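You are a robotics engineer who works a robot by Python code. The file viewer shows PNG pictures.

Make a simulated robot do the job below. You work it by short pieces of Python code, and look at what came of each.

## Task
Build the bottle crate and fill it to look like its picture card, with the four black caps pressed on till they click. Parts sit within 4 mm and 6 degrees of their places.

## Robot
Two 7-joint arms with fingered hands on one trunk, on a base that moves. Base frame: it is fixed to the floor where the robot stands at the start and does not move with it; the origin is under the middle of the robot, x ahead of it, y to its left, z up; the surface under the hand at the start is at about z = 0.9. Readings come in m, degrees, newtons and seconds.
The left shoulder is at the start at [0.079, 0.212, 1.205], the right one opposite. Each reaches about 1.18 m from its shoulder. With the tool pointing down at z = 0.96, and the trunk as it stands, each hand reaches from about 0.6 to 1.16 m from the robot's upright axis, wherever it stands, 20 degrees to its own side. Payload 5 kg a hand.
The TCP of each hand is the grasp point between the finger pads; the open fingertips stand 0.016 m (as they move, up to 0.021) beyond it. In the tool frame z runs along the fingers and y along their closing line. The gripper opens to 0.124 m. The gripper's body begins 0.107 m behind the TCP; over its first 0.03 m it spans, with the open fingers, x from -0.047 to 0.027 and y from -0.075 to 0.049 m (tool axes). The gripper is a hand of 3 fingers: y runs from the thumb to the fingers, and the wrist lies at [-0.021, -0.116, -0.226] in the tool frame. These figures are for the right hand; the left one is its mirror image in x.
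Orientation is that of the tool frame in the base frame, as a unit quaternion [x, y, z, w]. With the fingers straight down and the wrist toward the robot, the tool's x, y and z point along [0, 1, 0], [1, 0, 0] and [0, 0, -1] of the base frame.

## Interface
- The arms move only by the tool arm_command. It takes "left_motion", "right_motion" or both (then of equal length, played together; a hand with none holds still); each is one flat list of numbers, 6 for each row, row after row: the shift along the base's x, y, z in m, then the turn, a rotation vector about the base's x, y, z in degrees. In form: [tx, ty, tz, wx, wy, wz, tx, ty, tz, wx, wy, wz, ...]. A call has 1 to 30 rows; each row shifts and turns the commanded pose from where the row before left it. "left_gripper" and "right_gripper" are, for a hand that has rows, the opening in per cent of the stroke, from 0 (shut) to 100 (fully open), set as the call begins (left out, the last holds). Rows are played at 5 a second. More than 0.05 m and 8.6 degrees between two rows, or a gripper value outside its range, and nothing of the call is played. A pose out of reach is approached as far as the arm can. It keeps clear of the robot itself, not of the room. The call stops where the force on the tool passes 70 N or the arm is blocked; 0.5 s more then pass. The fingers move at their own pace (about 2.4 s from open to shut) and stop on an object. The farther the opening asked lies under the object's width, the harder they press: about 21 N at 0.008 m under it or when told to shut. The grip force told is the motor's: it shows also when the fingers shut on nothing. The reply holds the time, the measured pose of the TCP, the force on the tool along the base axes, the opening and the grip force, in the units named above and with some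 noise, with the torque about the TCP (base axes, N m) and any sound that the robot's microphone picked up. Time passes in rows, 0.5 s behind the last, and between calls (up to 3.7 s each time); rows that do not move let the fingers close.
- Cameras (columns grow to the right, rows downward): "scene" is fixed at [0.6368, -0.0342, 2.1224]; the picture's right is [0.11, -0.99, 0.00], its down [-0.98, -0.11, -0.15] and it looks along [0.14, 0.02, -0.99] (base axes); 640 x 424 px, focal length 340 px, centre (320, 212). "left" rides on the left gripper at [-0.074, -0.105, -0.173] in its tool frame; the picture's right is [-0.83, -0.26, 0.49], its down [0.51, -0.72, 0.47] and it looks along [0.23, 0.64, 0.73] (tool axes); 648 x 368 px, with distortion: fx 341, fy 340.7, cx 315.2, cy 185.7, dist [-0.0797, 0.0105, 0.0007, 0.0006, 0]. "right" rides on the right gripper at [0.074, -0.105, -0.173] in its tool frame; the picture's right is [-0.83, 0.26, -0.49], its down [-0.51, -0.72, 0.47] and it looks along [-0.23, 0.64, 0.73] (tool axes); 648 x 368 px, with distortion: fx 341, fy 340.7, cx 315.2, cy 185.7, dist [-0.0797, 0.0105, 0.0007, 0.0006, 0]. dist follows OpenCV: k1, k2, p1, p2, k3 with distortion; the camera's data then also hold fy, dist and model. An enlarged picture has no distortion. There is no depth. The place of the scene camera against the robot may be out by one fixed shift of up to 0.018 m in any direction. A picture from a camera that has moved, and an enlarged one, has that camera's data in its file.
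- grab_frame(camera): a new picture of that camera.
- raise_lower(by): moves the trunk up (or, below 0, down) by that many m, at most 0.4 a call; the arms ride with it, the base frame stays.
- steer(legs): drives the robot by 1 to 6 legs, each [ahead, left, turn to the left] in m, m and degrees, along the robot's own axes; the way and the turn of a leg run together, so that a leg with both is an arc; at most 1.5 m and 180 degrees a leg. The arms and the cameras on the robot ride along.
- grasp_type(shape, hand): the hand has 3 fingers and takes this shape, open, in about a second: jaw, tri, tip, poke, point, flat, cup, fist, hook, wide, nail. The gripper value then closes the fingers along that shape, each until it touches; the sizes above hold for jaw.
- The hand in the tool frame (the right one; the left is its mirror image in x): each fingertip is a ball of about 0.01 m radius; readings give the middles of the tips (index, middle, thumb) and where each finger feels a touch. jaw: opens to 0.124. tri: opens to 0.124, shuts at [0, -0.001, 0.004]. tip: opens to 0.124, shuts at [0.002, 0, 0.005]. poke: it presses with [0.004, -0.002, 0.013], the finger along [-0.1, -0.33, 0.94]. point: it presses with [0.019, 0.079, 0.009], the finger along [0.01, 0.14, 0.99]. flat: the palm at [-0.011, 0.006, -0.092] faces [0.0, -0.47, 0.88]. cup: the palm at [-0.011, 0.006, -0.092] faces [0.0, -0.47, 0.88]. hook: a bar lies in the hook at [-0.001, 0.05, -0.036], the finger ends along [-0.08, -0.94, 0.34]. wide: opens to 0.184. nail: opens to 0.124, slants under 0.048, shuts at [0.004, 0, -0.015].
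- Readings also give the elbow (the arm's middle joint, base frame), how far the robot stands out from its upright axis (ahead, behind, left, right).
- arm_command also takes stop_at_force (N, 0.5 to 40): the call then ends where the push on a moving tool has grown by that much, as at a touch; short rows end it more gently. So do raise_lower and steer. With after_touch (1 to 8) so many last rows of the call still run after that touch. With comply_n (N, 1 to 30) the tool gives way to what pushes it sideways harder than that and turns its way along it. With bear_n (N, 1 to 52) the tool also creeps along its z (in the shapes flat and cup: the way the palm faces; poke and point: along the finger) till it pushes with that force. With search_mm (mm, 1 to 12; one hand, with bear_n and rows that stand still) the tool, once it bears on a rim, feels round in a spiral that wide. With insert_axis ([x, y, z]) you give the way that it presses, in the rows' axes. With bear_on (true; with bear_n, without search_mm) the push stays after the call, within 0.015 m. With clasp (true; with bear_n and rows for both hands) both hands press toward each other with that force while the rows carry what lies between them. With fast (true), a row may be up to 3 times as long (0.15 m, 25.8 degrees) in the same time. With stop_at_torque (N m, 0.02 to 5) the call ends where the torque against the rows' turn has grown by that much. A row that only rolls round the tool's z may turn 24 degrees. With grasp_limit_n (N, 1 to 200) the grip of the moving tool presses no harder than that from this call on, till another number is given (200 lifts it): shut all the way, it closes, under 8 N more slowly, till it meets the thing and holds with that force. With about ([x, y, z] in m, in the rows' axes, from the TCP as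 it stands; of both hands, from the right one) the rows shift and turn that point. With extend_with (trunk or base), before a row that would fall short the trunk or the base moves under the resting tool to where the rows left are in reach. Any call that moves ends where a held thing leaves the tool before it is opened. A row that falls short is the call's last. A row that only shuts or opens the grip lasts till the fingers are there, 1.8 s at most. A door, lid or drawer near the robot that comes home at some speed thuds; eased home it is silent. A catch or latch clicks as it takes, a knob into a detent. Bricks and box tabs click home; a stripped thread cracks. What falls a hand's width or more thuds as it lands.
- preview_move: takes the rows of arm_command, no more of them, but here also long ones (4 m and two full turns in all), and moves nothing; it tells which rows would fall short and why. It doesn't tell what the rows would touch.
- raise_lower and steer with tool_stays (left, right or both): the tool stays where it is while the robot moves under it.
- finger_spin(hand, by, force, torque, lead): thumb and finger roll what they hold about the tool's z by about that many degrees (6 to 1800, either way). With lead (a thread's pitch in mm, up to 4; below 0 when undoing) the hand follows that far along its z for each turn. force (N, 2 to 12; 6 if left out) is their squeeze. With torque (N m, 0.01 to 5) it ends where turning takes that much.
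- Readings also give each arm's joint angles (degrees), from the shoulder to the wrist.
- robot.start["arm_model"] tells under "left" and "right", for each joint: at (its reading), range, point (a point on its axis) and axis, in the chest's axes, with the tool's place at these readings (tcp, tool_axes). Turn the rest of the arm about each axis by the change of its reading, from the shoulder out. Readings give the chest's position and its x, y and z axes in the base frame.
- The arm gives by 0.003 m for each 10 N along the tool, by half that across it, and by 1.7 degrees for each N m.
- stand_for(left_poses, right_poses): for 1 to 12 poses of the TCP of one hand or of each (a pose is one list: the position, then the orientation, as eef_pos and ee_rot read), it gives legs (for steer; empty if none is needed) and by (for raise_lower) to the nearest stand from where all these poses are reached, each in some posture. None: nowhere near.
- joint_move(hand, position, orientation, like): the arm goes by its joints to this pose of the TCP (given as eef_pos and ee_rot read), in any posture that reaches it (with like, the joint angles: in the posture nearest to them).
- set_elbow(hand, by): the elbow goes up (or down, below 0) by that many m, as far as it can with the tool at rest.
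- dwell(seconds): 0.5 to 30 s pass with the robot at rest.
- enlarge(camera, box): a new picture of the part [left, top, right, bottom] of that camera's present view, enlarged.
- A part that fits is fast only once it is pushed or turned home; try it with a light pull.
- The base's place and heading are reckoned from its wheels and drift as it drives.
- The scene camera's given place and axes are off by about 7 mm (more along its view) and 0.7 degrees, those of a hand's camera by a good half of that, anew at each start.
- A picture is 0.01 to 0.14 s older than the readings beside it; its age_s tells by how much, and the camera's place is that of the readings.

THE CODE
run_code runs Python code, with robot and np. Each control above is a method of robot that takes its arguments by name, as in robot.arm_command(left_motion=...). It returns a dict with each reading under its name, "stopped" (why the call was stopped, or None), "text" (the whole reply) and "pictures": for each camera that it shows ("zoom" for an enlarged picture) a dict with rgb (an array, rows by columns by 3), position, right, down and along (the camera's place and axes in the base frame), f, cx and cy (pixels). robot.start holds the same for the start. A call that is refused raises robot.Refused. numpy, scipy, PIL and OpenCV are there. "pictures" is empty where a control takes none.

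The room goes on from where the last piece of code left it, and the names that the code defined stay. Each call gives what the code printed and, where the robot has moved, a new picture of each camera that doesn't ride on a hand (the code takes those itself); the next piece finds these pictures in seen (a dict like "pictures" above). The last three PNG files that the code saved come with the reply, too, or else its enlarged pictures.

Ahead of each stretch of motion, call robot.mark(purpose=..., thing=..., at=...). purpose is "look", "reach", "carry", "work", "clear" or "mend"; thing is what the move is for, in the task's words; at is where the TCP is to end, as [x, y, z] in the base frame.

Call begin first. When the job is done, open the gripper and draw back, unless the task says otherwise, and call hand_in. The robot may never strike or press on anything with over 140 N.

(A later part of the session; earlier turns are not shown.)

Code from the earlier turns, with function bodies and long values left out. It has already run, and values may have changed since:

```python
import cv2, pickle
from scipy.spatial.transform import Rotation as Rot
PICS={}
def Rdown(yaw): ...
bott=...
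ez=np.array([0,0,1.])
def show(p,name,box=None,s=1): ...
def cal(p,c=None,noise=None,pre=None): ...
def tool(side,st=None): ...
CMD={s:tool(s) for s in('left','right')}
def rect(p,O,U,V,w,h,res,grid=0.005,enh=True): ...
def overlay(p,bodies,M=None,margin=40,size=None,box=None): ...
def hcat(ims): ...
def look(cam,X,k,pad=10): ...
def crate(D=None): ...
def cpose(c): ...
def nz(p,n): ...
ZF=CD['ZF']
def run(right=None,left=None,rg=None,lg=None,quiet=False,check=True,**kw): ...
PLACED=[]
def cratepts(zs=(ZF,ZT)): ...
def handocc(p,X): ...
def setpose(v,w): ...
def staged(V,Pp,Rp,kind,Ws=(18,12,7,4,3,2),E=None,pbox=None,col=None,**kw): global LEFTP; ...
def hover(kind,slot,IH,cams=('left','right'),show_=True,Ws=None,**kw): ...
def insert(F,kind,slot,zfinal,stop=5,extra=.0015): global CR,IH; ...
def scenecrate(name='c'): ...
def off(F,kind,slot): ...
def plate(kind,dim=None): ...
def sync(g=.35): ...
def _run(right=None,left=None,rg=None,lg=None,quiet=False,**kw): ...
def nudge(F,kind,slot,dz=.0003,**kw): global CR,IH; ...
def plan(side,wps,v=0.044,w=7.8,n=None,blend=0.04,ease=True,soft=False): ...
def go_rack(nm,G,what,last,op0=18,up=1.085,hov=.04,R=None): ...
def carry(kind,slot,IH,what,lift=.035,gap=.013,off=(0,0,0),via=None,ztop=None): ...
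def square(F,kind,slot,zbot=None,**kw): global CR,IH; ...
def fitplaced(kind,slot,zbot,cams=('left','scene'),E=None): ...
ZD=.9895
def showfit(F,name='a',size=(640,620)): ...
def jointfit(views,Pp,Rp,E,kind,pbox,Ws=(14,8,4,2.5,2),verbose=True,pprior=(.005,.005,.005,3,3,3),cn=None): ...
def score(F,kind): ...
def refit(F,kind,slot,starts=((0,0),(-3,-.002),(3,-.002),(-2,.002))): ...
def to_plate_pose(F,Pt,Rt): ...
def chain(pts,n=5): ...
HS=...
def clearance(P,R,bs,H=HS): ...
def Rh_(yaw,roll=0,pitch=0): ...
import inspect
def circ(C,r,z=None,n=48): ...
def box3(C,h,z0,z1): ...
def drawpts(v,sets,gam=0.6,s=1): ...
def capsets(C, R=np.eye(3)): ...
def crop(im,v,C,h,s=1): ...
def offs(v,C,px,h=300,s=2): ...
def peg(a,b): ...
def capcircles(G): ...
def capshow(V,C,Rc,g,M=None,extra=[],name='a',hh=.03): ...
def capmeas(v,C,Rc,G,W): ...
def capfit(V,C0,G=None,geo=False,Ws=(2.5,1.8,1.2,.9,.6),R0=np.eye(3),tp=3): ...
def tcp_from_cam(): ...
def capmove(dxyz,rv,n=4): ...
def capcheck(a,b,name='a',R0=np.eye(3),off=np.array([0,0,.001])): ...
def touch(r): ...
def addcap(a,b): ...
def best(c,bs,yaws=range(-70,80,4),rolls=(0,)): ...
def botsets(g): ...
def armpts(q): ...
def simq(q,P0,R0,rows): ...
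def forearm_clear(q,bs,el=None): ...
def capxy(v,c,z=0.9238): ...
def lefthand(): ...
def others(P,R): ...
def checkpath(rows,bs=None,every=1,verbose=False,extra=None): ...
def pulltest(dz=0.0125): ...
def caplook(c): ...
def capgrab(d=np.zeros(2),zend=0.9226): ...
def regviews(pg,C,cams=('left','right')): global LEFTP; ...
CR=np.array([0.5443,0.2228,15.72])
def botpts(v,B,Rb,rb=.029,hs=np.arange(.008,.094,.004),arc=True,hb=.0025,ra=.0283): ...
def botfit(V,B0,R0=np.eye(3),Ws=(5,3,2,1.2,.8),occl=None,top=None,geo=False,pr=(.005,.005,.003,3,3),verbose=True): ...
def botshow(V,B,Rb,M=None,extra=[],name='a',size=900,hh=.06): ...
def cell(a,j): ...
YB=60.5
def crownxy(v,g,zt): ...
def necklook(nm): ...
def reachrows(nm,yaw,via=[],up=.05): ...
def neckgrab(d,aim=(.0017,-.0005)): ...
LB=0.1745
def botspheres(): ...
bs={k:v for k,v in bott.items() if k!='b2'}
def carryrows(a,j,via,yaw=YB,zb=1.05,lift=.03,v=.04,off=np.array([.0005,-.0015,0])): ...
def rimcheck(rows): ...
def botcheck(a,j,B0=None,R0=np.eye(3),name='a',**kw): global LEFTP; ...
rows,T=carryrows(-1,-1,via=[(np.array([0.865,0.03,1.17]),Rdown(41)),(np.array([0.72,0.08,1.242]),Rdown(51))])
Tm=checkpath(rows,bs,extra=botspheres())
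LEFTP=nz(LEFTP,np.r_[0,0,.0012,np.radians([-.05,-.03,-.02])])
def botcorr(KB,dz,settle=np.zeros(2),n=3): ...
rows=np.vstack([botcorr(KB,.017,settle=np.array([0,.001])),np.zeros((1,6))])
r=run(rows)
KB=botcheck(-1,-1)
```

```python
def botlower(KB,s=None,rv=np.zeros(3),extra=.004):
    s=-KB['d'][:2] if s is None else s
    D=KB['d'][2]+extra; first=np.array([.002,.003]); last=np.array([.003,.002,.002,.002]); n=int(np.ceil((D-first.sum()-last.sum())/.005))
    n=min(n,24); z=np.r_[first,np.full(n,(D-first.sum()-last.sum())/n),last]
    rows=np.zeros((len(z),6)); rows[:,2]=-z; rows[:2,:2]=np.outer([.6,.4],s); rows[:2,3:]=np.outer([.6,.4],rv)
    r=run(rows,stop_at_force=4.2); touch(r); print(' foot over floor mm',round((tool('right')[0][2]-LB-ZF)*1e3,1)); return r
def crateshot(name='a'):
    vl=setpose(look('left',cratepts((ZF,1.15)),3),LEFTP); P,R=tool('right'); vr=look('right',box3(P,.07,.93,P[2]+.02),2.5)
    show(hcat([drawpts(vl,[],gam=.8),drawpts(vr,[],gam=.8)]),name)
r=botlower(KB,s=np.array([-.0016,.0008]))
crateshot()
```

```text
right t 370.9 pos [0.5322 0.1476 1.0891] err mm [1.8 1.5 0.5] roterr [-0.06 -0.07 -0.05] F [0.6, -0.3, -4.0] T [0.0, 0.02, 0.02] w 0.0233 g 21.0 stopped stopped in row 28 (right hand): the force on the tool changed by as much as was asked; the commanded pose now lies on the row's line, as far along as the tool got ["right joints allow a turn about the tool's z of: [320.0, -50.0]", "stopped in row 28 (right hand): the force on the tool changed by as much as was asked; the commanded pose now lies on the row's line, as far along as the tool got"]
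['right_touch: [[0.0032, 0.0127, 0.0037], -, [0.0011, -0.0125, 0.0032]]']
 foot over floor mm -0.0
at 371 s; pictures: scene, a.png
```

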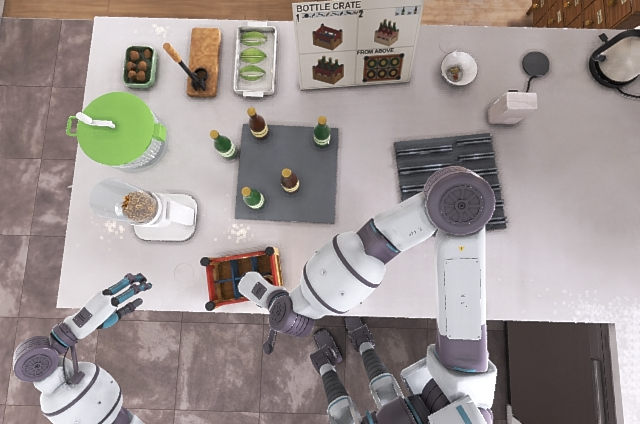

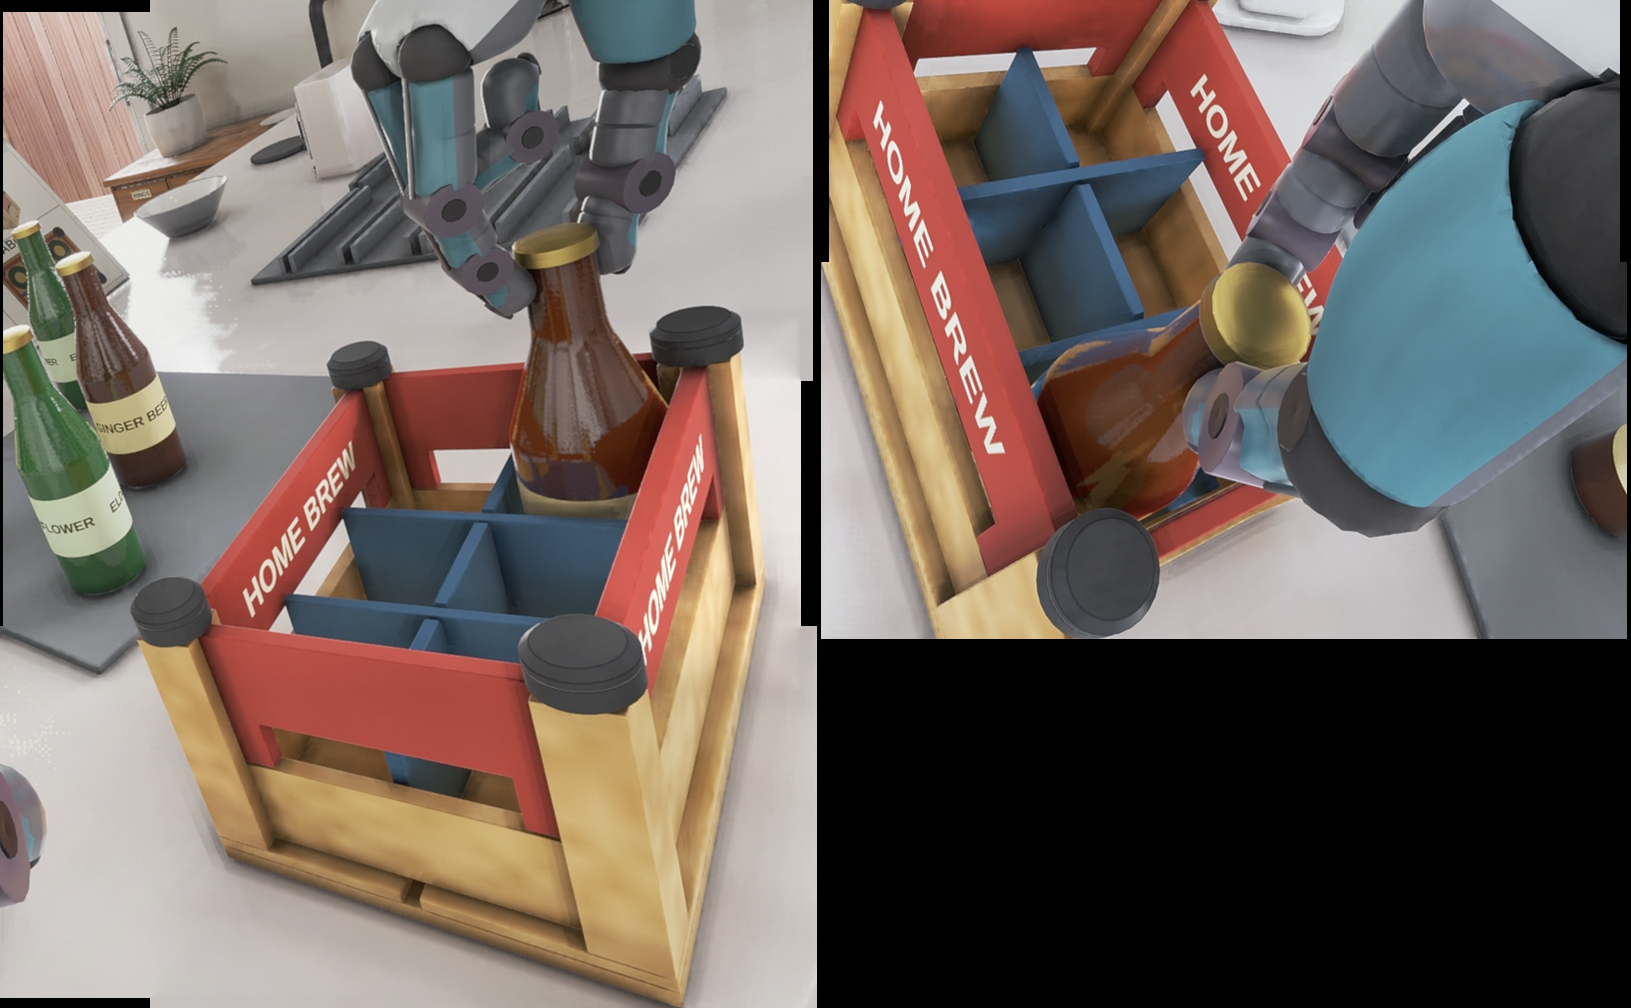

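```python
INC={}
def release(thing,nm,a,j):
    P0,R0=CMD['right']
    robot.mark(purpose='clear',thing=thing,at=[float(P0[0]),float(P0[1]),float(P0[2]+.04)])
    rows=np.zeros((3,6)); rows[0,2]=-.0012
    r=run(rows,rg=40,quiet=True); print(' released',r['right_width'],r['right_force'],[l for l in r['text'].split('\n') if 'heard' in l])
    c=cell(a,j); bott.pop(nm); INC[nm]=np.array([c[0],c[1],1.099])
    O=np.array([a*.0343,j*.068,0]); PLACED.append((O+[-.026,-.026,ZF],O+[.026,.026,ZF+.115])); PLACED.append((O+[-.016,-.016,ZF+.115],O+[.016,.016,ZF+.19]))
def inccheck(rows,extra=None):
    P,R=CMD['right']; H=HS if extra is None else np.vstack([HS,extra]); m=[]
    for row in rows:
        for k in range(3):
            P=P+row[:3]/3; R=Rot.from_rotvec(np.radians(row[3:]/3)).as_matrix()@R; m.append(clearance(P-[0,0,.007],R,INC,H)[:2])
    print(' vs crate bottles mm',[(round(a*1e3),b) for a,b in m[2::3]][:8],'min',round(min(a for a,b in m)*1e3))
release('brown bottle','b2',-1,-1)
rows,T=reachrows('g2',35,via=[(np.array([0.64,0.12,1.155]),Rdown(55))],up=.05)
Tm=checkpath(rows); inccheck(rows); assert Tm.min()>.005
robot.mark(purpose='reach',thing='green bottle',at=[float(x) for x in T])
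r=run(rows)
C,d=necklook('g2')
```

```text
released 0.0409 [0.0, -1.1, 0.6] []
rows 19 min hand/forearm/left/disp mm [  8. 188. 228. 235.] at rows [16 18  0  2] q end [ 130.   48. -122.   88. -102.   46. -133.]
 vs crate bottles mm [(7, 'b2'), (23, 'b2'), (42, 'b2'), (75, 'b2'), (111, 'b2'), (149, 'b2'), (186, 'b2'), (223, 'b2')] min 7
right t 376.3 pos [1.0721 0.0192 1.0828] err mm [ 0.5  1.3 -0.6] roterr [-0.    0.   -0.03] F [0.7, 0.6, -0.4] T [0.0, -0.01, -0.01] w 0.0503 g 0.1 stopped None ["right joints allow a turn about the tool's z of: [150.0, -20.0]"]
 crown n 40 res 0.22
 crown [1.0718 0.0232 1.0959] tool [  3.5   2.  -13.1]
at 376 s; pictures: scene, a.png
```

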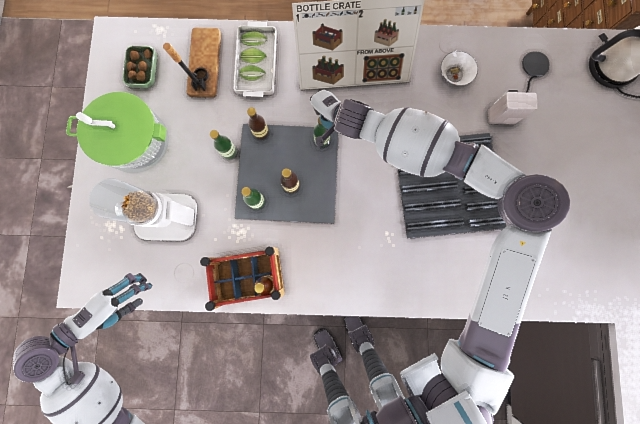

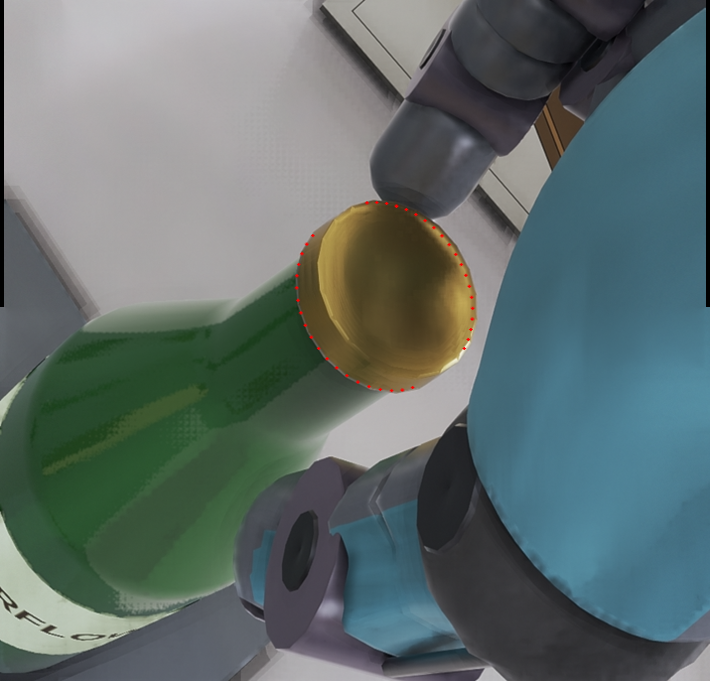

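```python
def carryrows(a,j,via,yaw=YB,zb=1.048,lift=.03,v=.04,off=np.array([-.001,-.0015,0]),pitch=-1.5):
    P0,R0=CMD['right']; Rg=Rh_(yaw,0,pitch); c=cell(a,j); T=np.array([c[0],c[1],zb+LB])+Rdown(yaw)@np.array([-.001,.001,0])+off
    u=via[-1][0]-T; u[2]=0; u/=np.linalg.norm(u)
    wps=[(P0+[0,0,lift],R0)]+via+[(T+u*.022+[0,0,.014],Rg),(T,Rg)]
    return plan('right',wps,v=v,w=8.4,soft=True,blend=.03),T
def incmin(rows):
    P,R=CMD['right']; H=np.vstack([HS,botspheres()]); m=[]
    for row in rows:
        for k in range(3):
            P=P+row[:3]/3; R=Rot.from_rotvec(np.radians(row[3:]/3)).as_matrix()@R; m.append(clearance(P-[0,0,.007],R,INC,H)[0])
    print(' min vs crate bottles mm',round(min(m)*1e3)); return min(m)
def fetch(nm,thing,a,j,via,d,**kw):
    r=neckgrab(d); assert 0.02<r['right_width']<0.028 and r['right_grip_force']>15
    rows,T=carryrows(a,j,via,**kw); bs={k:v for k,v in bott.items() if k!=nm}
    Tm=checkpath(rows,bs,extra=botspheres()); rimcheck(rows); m=incmin(rows)
    assert Tm.min()>.018 and m>.015
    robot.mark(purpose='carry',thing=thing,at=[float(T[0]),float(T[1]),ZF+LB])
    r=run(rows); touch(r)
    return botcheck(a,j)
KB=fetch('g2','green bottle',1,-1,[(np.array([0.89,0.02,1.18]),Rdown(44)),(np.array([0.74,0.10,1.242]),Rh_(54,0,-1))],np.array([.0039,.0015,0]))
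```

```text
right t 377.5 pos [1.0719 0.0221 1.083 ] err mm [-0.1  1.2 -0.4] roterr [-0.    0.   -0.03] F [-0.1, 0.3, -0.8] T [0.02, -0.09, -0.01] w 0.0222 g 21.2 stopped None ["right joints allow a turn about the tool's z of: [150.0, -20.0]"]
['right_touch: [[0.0033, 0.0118, 0.0048], -, [0.0009, -0.0129, 0.0042]]']
rows 18 min hand/forearm/left/disp mm [ 27. 247. 237. 202.] at rows [ 6  0 16 16] q end [ 146.   30. -109.  126. -103.   59. -102.]
 foot over cap tops, mm: at entry 23 min 6
 min vs crate bottles mm 25
right t 381.5 pos [0.5949 0.1667 1.2227] err mm [-1.   1.2  0.2] roterr [ 0.27 -0.03 -0.41] F [-0.4, -0.3, -4.9] T [0.02, -0.05, -0.01] w 0.0201 g 17.6 stopped None ["right joints allow a turn about the tool's z of: [310.0, -40.0]"]
['right_touch: [[0.0023, 0.0119, 0.0057], -, [0.0011, -0.0128, 0.0038]]']
 crate [ 0.5444  0.2228 15.7248] d [ 0.06 -0.01] 0.0  body d [-0.  0.  0.] [0. 0. 0.]
   left [ 0.   0.3 -0.1] [ 0.01  0.01 -0.04] [('crate', 312, 0.33)]
   right [-0.  -1.4  0.9] [ 0.17 -0.12  0.12] [('crate', 219, 0.55)]
 bottle [ 593.2  169.7 1047.3] tilt [ 0.66 -0.6 ] [(69, 0.31), (68, 0.15)] 
 foot-cell world [ -2.4   3.1 132.7] crate axes [ -1.4   3.6 132.7]  neck-cell [ -4.2   1.1 307.2]  neck in hand [ 3.5 -0.9  0.9]
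at 381 s; pictures: scene, a.png
```

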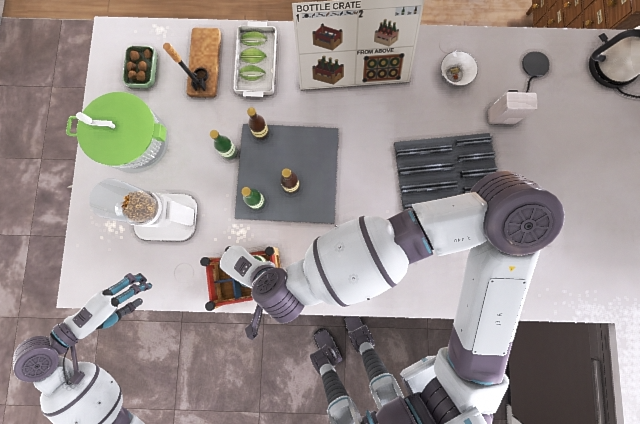

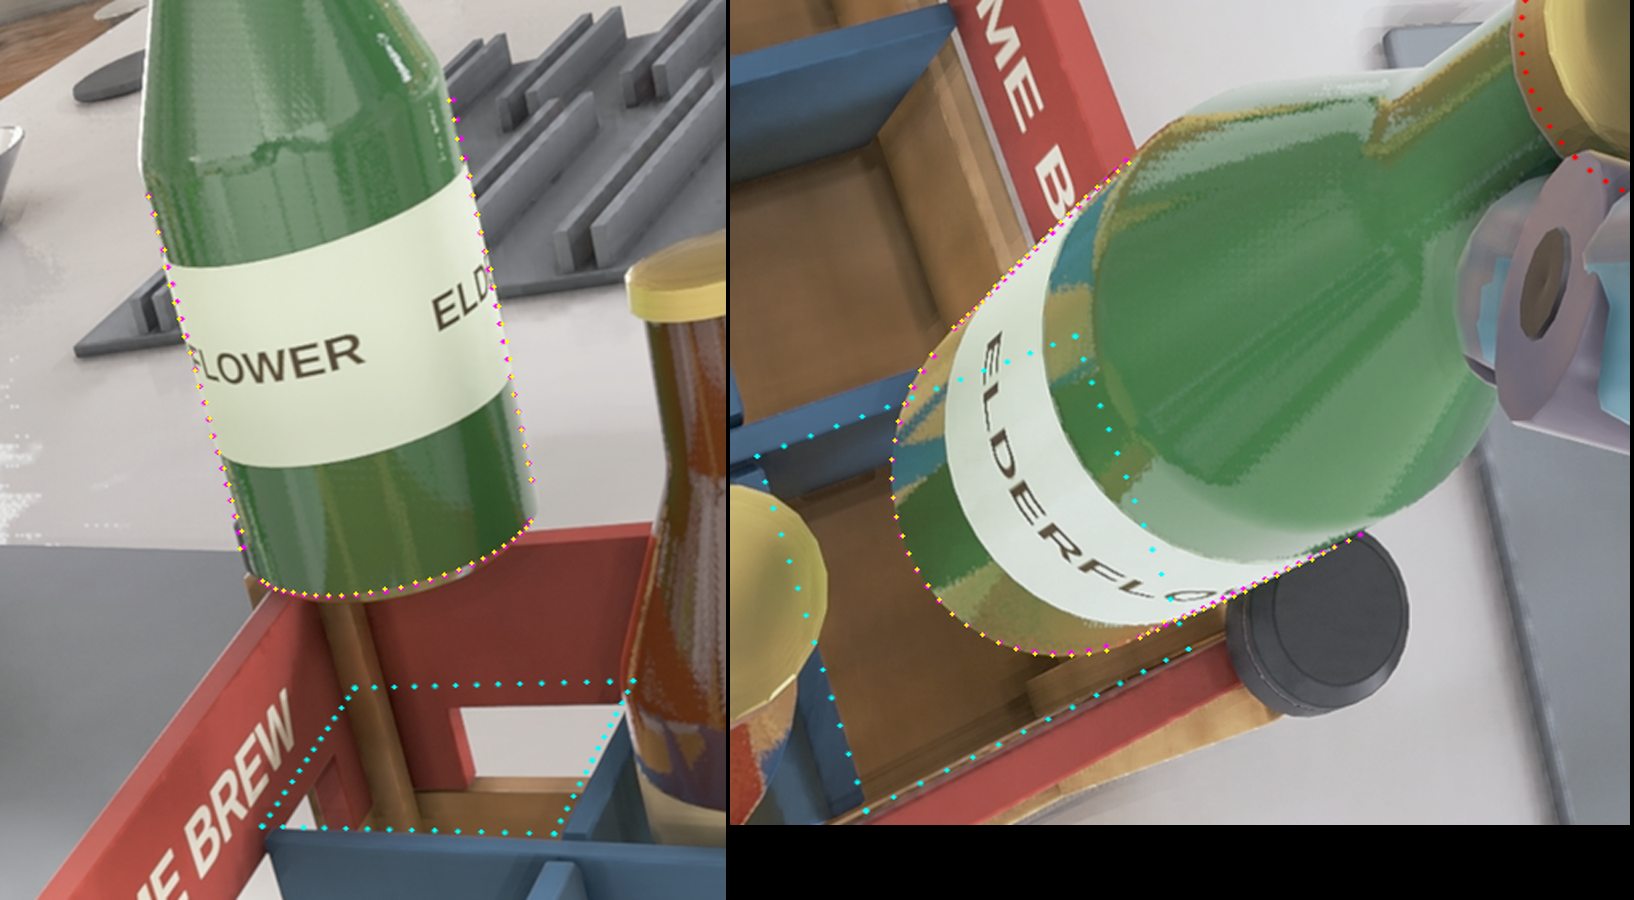

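```python
def botlower(KB,settle=np.zeros(2),extra=.0045):
    P0,R0=CMD['right']; xt=R0[:,0]*[1,1,0]; yt=R0[:,1]*[1,1,0]; xt/=np.linalg.norm(xt); yt/=np.linalg.norm(yt)
    lean=-KB['Rb'][:,2]@yt                     # foot ahead of the neck along the pinch, per m
    rv=np.degrees(np.cross(-ez,-yt)*lean)       # turn that brings the foot back
    dfoot=np.cross(np.radians(rv),-ez*LB); s=-(KB['d']+dfoot)[:2]+settle
    print(' correct shift mm',(s*1e3).round(1),'turn',rv.round(2),'foot by turn',(dfoot*1e3).round(1))
    D=KB['d'][2]+extra; first=np.array([.002,.003,.004]); last=np.array([.004,.003,.002]); n=min(24,int(np.ceil((D-first.sum()-last.sum())/.005)))
    z=np.r_[first,np.full(n,(D-first.sum()-last.sum())/n),last]
    rows=np.zeros((len(z),6)); rows[:,2]=-z; rows[:3,:2]=np.outer([.4,.4,.2],s); rows[:3,3:]=np.outer([.4,.4,.2],rv)
    r=run(rows,stop_at_force=4.2); touch(r); print(' foot over floor mm',round((tool('right')[0][2]-LB-ZF)*1e3,1)); return r
r=botlower(KB,settle=np.array([-.0007,.0003]))
crateshot()
```

```text
correct shift mm [ 3.  -0.5] turn [-0.76  0.43  0.  ] foot by turn [-1.3 -2.3  0. ]
right t 388.1 pos [0.601  0.1659 1.0899] err mm [2.1 0.9 0.5] roterr [ 0.23  0.11 -0.3 ] F [0.6, 0.2, -3.8] T [-0.01, -0.02, -0.04] w 0.0206 g 17.7 stopped stopped in row 30 (right hand): the force on the tool changed by as much as was asked; the commanded pose now lies on the row's line, as far along as the tool got ["right joints allow a turn about the tool's z of: [320.0, -40.0]", "stopped in row 30 (right hand): the force on the tool changed by as much as was asked; the commanded pose now lies on the row's line, as far along as the tool got"]
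['right_touch: [[0.0032, 0.0116, 0.006], -, [0.0009, -0.013, 0.0045]]']
 foot over floor mm 0.8
at 388 s; pictures: scene, a.png
```

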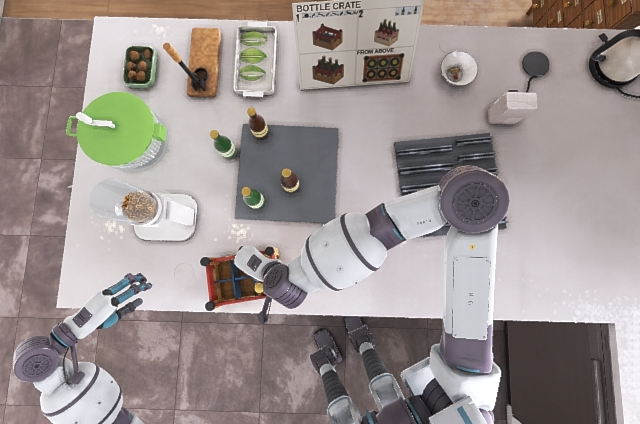

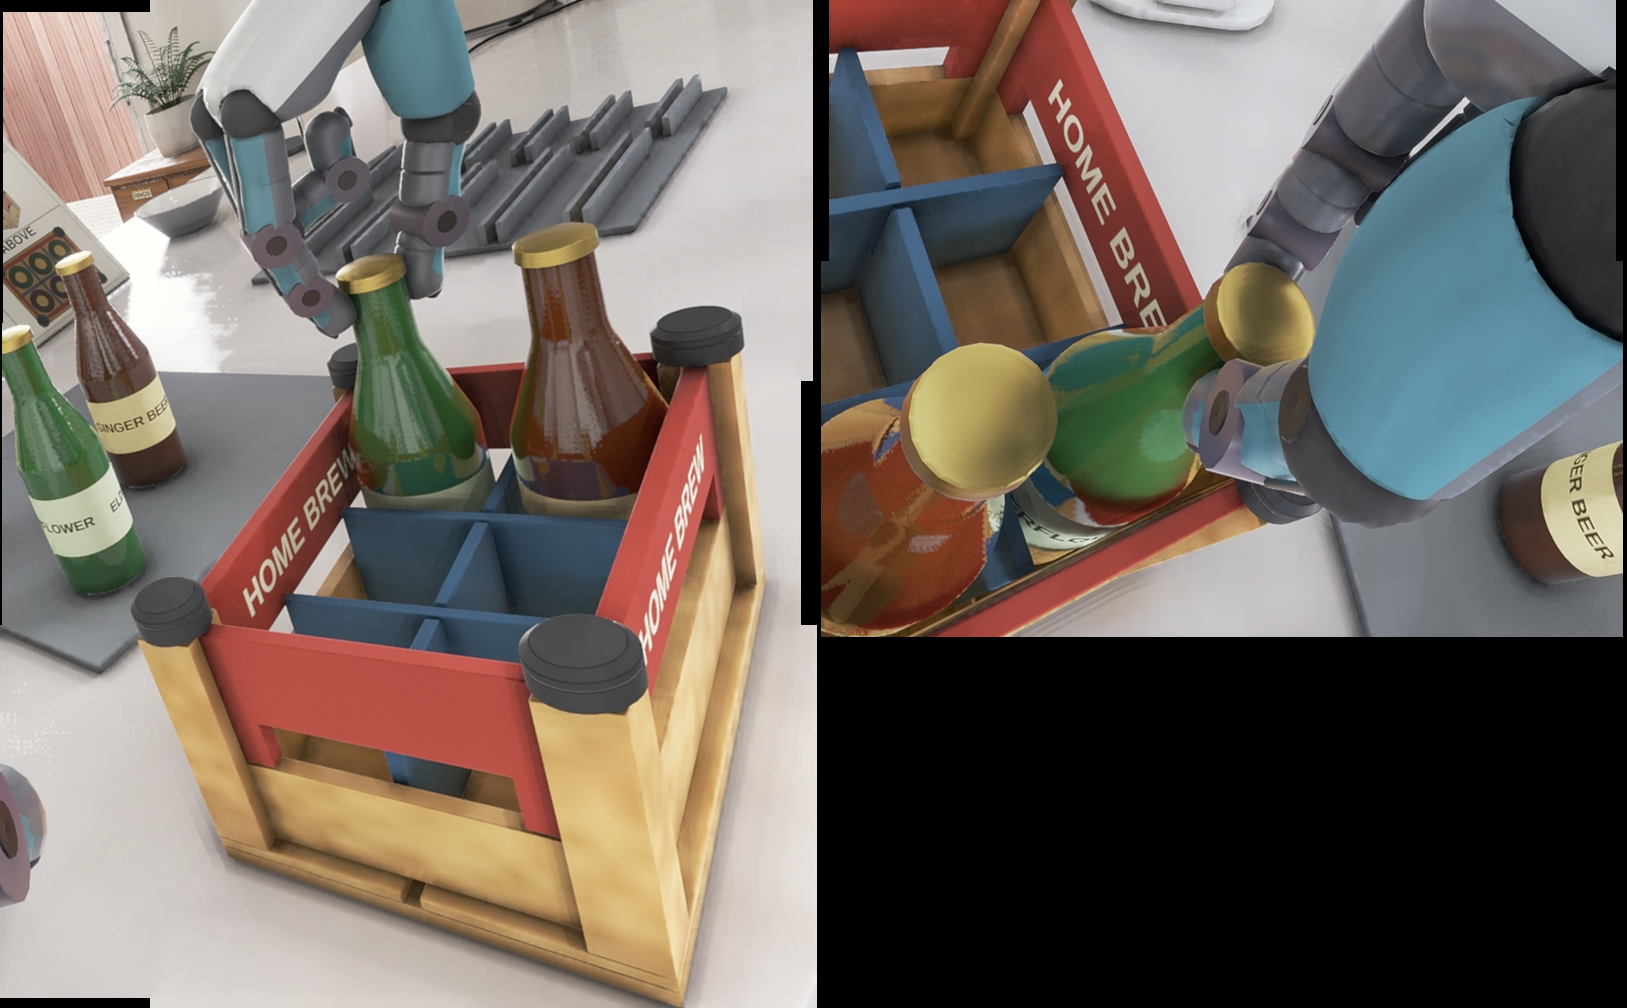

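```python
def reachrows(nm,yaw,via=[],up=.05,off=np.array([.0005,-.0003,0])):
    g=bott[nm]; P0,R0=CMD['right']; Rg=Rdown(yaw); T=np.array([g[0],g[1],g[2]-.0085])+Rg@np.array([-.002,0,0])+off
    first=P0+[0,0,up]; u=(via[-1][0] if via else first)-T; u[2]=0; u/=np.linalg.norm(u)
    wps=[(first,R0)]+via+[(T+u*.05+[0,0,1.145-T[2]],Rg),(T+[0,0,.04],Rg),(T,Rg)]
    return plan('right',wps,v=.045,w=8.4,soft=True,blend=.02),T
release('green bottle','g2',1,-1)
rows,T=reachrows('b3',45,via=[(np.array([0.68,0.15,1.155]),Rdown(56))],up=.05)
Tm=checkpath(rows); inccheck(rows); assert Tm.min()>.005
robot.mark(purpose='reach',thing='brown bottle',at=[float(x) for x in T])
r=run(rows)
C,d=necklook('b3')
```

```text
released 0.0324 [0.0, 0.3, -0.2] []
rows 13 min hand/forearm/left/disp mm [  8. 187. 229. 201.] at rows [ 9 12  0  0] q end [ 133.   41. -122.  106. -112.   49. -115.]
 vs crate bottles mm [(8, 'g2'), (23, 'g2'), (43, 'g2'), (74, 'g2'), (107, 'g2'), (142, 'g2'), (177, 'g2'), (213, 'g2')] min 8
right t 392.5 pos [0.8876 0.1123 1.0833] err mm [ 0.3  0.7 -0.2] roterr [-0.06  0.15  0.08] F [0.1, 0.1, -0.5] T [-0.01, 0.06, 0.01] w 0.0492 g 0.1 stopped None ["right joints allow a turn about the tool's z of: [320.0, -30.0]"]
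 crown n 40 res 0.11
 crown [0.8862 0.1136 1.096 ] tool [  1.9  -0.1 -12.7]
at 392 s; pictures: scene, a.png
```

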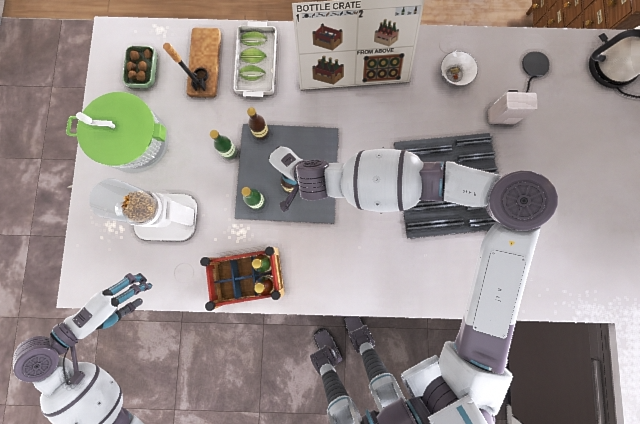

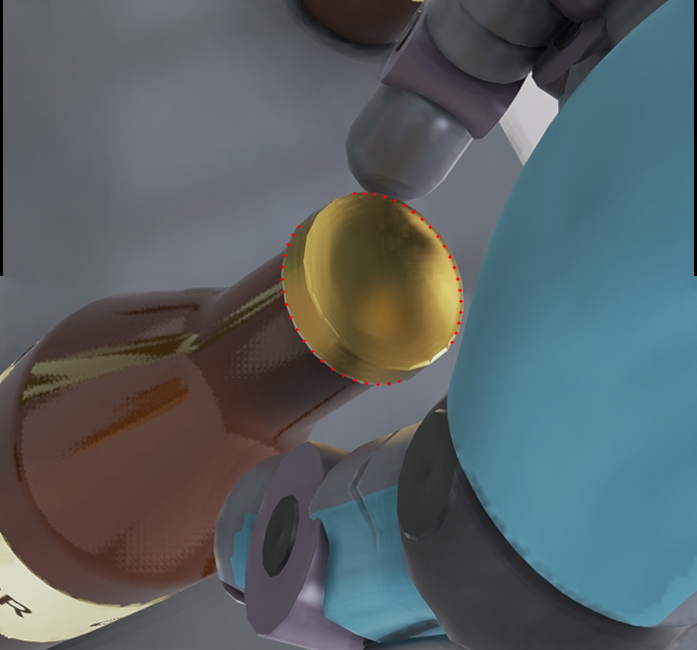

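```python
def release(thing,nm,a,j):
    P0,R0=CMD['right']
    robot.mark(purpose='clear',thing=thing,at=[float(P0[0]),float(P0[1]),float(P0[2]+.04)])
    rows=np.zeros((4,6)); rows[0,2]=-.0012
    r=run(rows,rg=40,quiet=True); print(' released',r['right_width'],r['right_force'],[l for l in r['text'].split('\n') if 'heard' in l])
    c=cell(a,j); bott.pop(nm); INC[nm]=np.array([c[0],c[1],1.099])
    O=np.array([a*.0343,j*.068,0]); PLACED.append((O+[-.026,-.026,ZF],O+[.026,.026,ZF+.115])); PLACED.append((O+[-.016,-.016,ZF+.115],O+[.016,.016,ZF+.19]))
via=[(np.array([0.79,0.135,1.20]),Rdown(50)),(np.array([0.69,0.22,1.243]),Rh_(55,0,-.6)),(np.array([0.61,0.243,1.241]),Rh_(58,0,-1))]
rows,T=carryrows(-1,0,via,pitch=-1.1); bs={k:v for k,v in bott.items() if k!='b3'}
Tm=checkpath(rows,bs,extra=botspheres()); rimcheck(rows); m=incmin(rows)
KB=fetch('b3','brown bottle',-1,0,via,d,pitch=-1.1)
```

```text
rows 17 min hand/forearm/left/disp mm [ 38. 254. 169. 131.] at rows [ 5  0 15 10] q end [ 145.   18. -106.  124. -103.   61.  -93.]
 foot over cap tops, mm: at entry 25 min 6
 min vs crate bottles mm 25
right t 394.2 pos [0.8878 0.1126 1.0831] err mm [ 0.3  0.6 -0.4] roterr [0.09 0.21 0.08] F [0.1, 0.6, -0.6] T [0.06, -0.01, 0.01] w 0.021 g 19.7 stopped None ["right joints allow a turn about the tool's z of: [320.0, -30.0]"]
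['right_touch: [[0.004, 0.0116, 0.0049], -, [0.0014, -0.0134, 0.0031]]']
rows 17 min hand/forearm/left/disp mm [ 38. 254. 169. 131.] at rows [ 5  0 15 10] q end [ 145.   18. -106.  124. -103.   61.  -93.]
 foot over cap tops, mm: at entry 25 min 6
 min vs crate bottles mm 25
right t 398.1 pos [0.5135 0.2129 1.2214] err mm [ 2.   0.6 -1.1] roterr [ 0.1   0.5  -0.29] F [0.1, -0.3, -4.3] T [-0.02, -0.02, 0.0] w 0.0216 g 20.9 stopped None ["right joints allow a turn about the tool's z of: [310.0, -50.0]"]
['right_touch: [[0.0028, 0.0122, 0.0045], -, [0.0006, -0.0134, 0.0034]]']
 crate [ 0.5444  0.2227 15.7449] d [ 0.08 -0.06] 0.02  body d [0. 0. 0.] [0. 0. 0.]
   left [ 0.3  0.  -0. ] [-0.02 -0.01  0.03] [('crate', 305, 0.3)]
   right [-1.1 -0.   2.8] [ 0.07 -0.05 -0.01] [('crate', 141, 0.44)]
 bottle [ 512.4  215.8 1046.2] tilt [ 0.57 -1.68] [(61, 0.23), (63, 0.2)] 
 foot-cell world [  1.3   2.5 131.6] crate axes [  1.9   2.  131.6]  neck-cell [ -3.8   0.7 306. ]  neck in hand [ 6.  -2.   0.8]
at 398 s; pictures: scene, a.png
```

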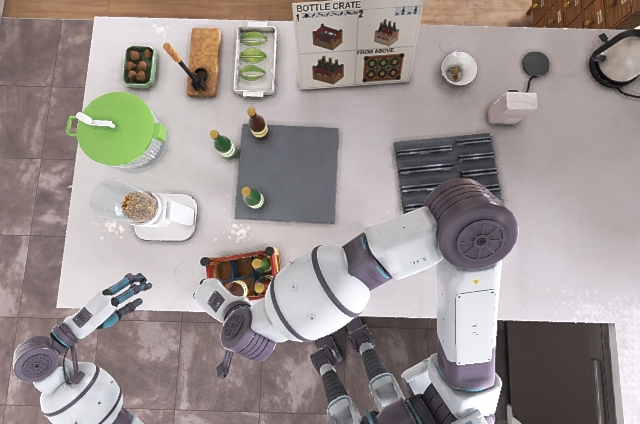

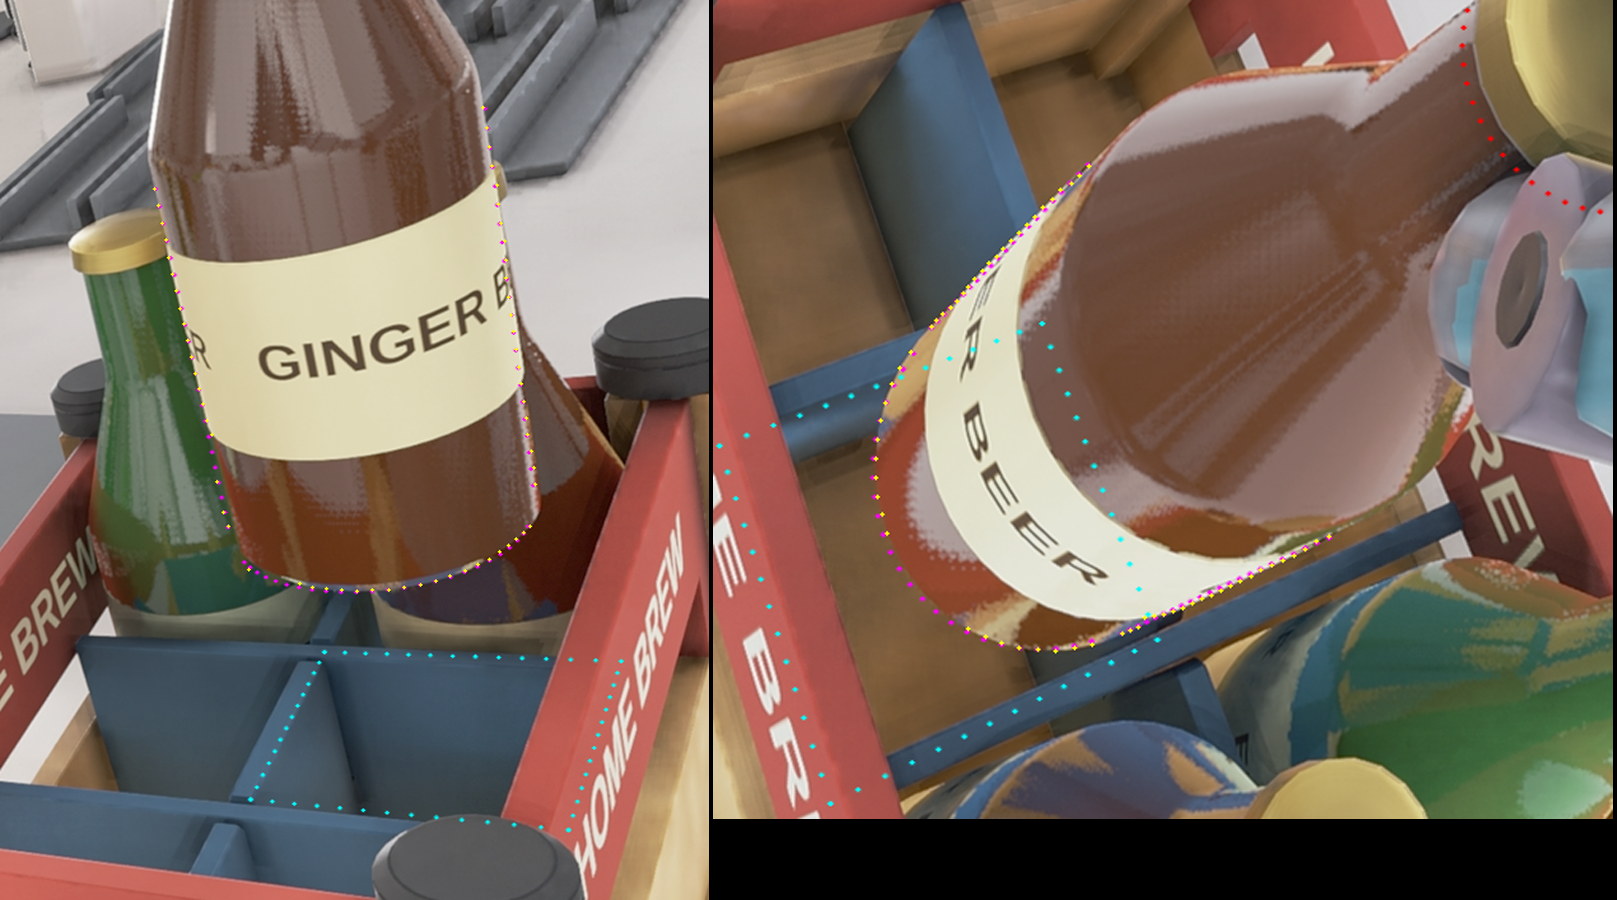

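```python
for b in PLACED[:11]: print(b[0].round(4),b[1].round(4))
Vk=KB['A']['V']; raw=cal(PICS[Vk[1]['name']])
Pc,Rc_=cpose(CR)
def boxedges(lo,hi,cut=.014):
    E=[]; k=0 if hi[0]-lo[0]>hi[1]-lo[1] else 1; o=1-k
    for s,c in((-1,lo[o]),(1,hi[o])):
        A=np.zeros(3);B=np.zeros(3); A[k]=lo[k]+cut;B[k]=hi[k]-cut;A[o]=B[o]=c;A[2]=B[2]=hi[2]; E.append((A,B,ez,s*np.eye(3)[o]))
    return E
EX=[e for lo,hi in PLACED[4:11] for e in boxedges(lo,hi)]
EC,BC=crate()
show(hcat([overlay(v,[(Pc,Rc_,EC+EX,BC+PLACED,(0,255,0))],size=(950,950)) for v in (Vk[0],raw)]),'a')
```

```text
[ 0.0657 -0.0966  0.9146] [0.0734 0.0966 0.9583]
[-0.0734 -0.0966  0.9146] [-0.0657  0.0966  0.9583]
[-0.0626 -0.1073  0.9146] [ 0.0626 -0.1     0.9583]
[-0.0626 -0.1072  0.9586] [ 0.0626 -0.1     1.0266]
[-0.0626  0.1     0.9146] [0.0626 0.1073 0.9583]
[-0.0034 -0.098   0.9146] [0.0026 0.098  0.9895]
[-0.0648 -0.0364  0.9146] [ 0.064  -0.0312  0.9885]
[-0.0648  0.0318  0.9146] [0.064  0.037  0.9885]
[-0.0732 -0.0966  0.9586] [-0.0659  0.0966  1.0266]
[ 0.0659 -0.0966  0.9586] [0.0732 0.0966 1.0266]
[-0.0626  0.1     0.9586] [0.0626 0.1072 1.0266]
at 398 s; pictures: a.png
```

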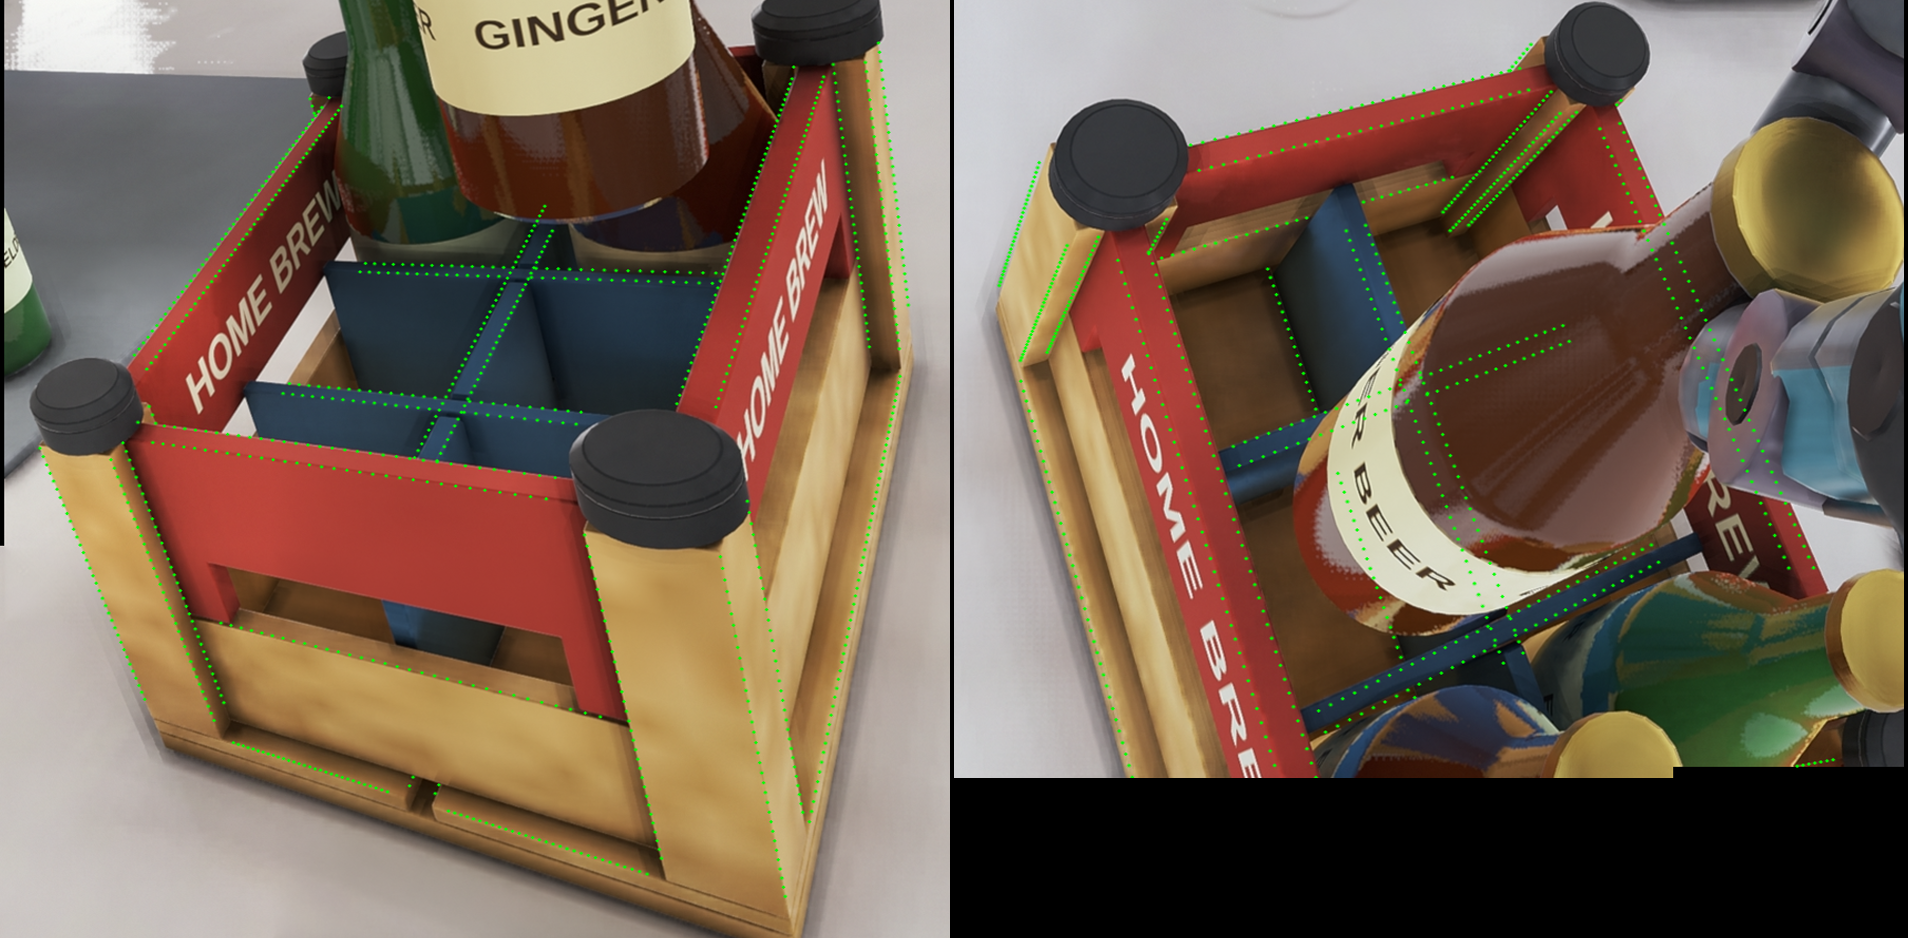

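```python
EX=[e for i in(3,5,6,7,8,9,10) for e in boxedges(*PLACED[i])]
_crate0=crate
def crate(D=None):
    E,B=_crate0(D); return E+EX,B
src=inspect.getsource(jointfit).replace("meas(p,Pc,Rc,EC,BC,W,'w'","meas(p,Pc,Rc,EC,BC,W,None").replace('def jointfit(','def jointfit(')
exec(src)
KB=botcheck(-1,0)
```

```text
crate [ 0.5448  0.2215 15.7487] d [ 0.47 -1.27] 0.03  body d [-0.  0.  0.] [0. 0. 0.]
   left [ 0.1  0.3 -0.8] [-0.27 -0.02  0.01] [('crate', 630, 0.56)]
   right [-0.7 -0.8 -0.3] [-0.05 -0.02  0.02] [('crate', 301, 0.42)]
 bottle [ 512.2  214.2 1046.5] tilt [ 0.01 -0.93] [(66, 0.25), (68, 0.21)] 
 foot-cell world [  0.6   2.  131.8] crate axes [  1.2   1.8 131.8]  neck-cell [ -2.2   2.  306.3]  neck in hand [ 4.2 -1.   0.5]
at 398 s; pictures: a.png
```

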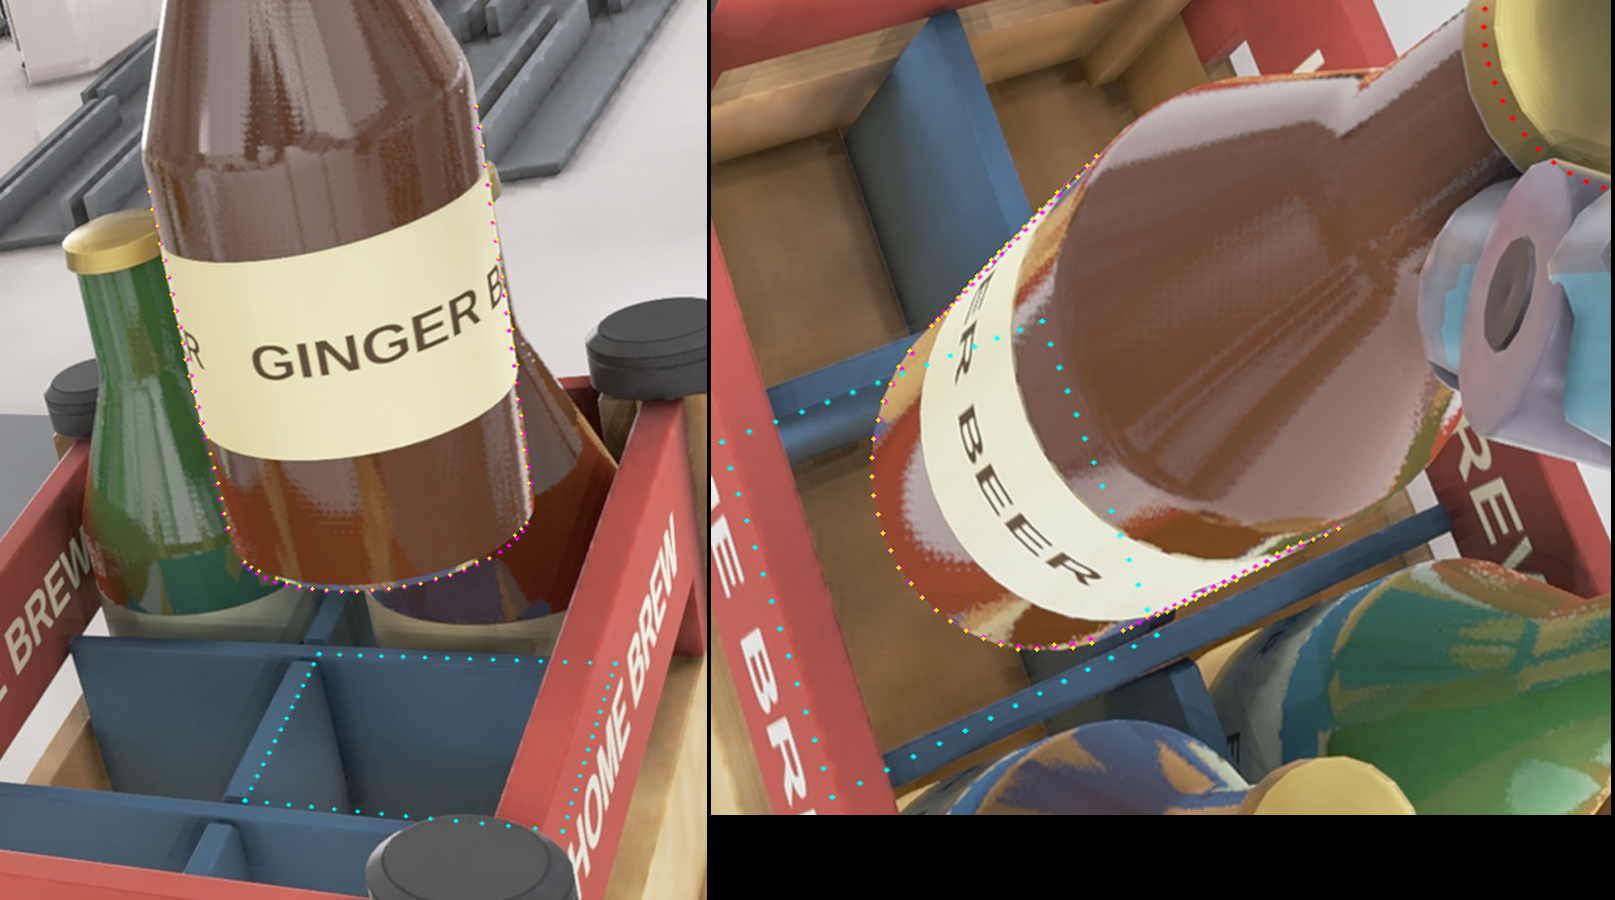

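```python
Vk=KB['A']['V']; Pc,Rc_=cpose(KB['A']['c'])
def rectc(v,z,w=.115,h=.085,res=.00025,lines=True):
    im=rect(v,Pc+ez*z,-Rc_[:,1],Rc_[:,0],w,h,res,grid=0,enh=False); im=(255*(im/255.)**.6).astype(np.uint8)
    if lines:
        for y in(-.0366,-.0314,.0314,.0366): 
            for x in np.arange(-.064,.065,.004): cv2.circle(im,(int(round((w-y)/res)),int(round((h-x)/res))),1,(255,255,0),-1)
        for x in(-.003,.003):
            for y in np.arange(-.098,.099,.004): cv2.circle(im,(int(round((w-y)/res)),int(round((h-x)/res))),1,(255,255,0),-1)
    return im
show(hcat([rectc(v,.9895) for v in Vk]),'a')
```

```text
at 398 s; pictures: a.png
```

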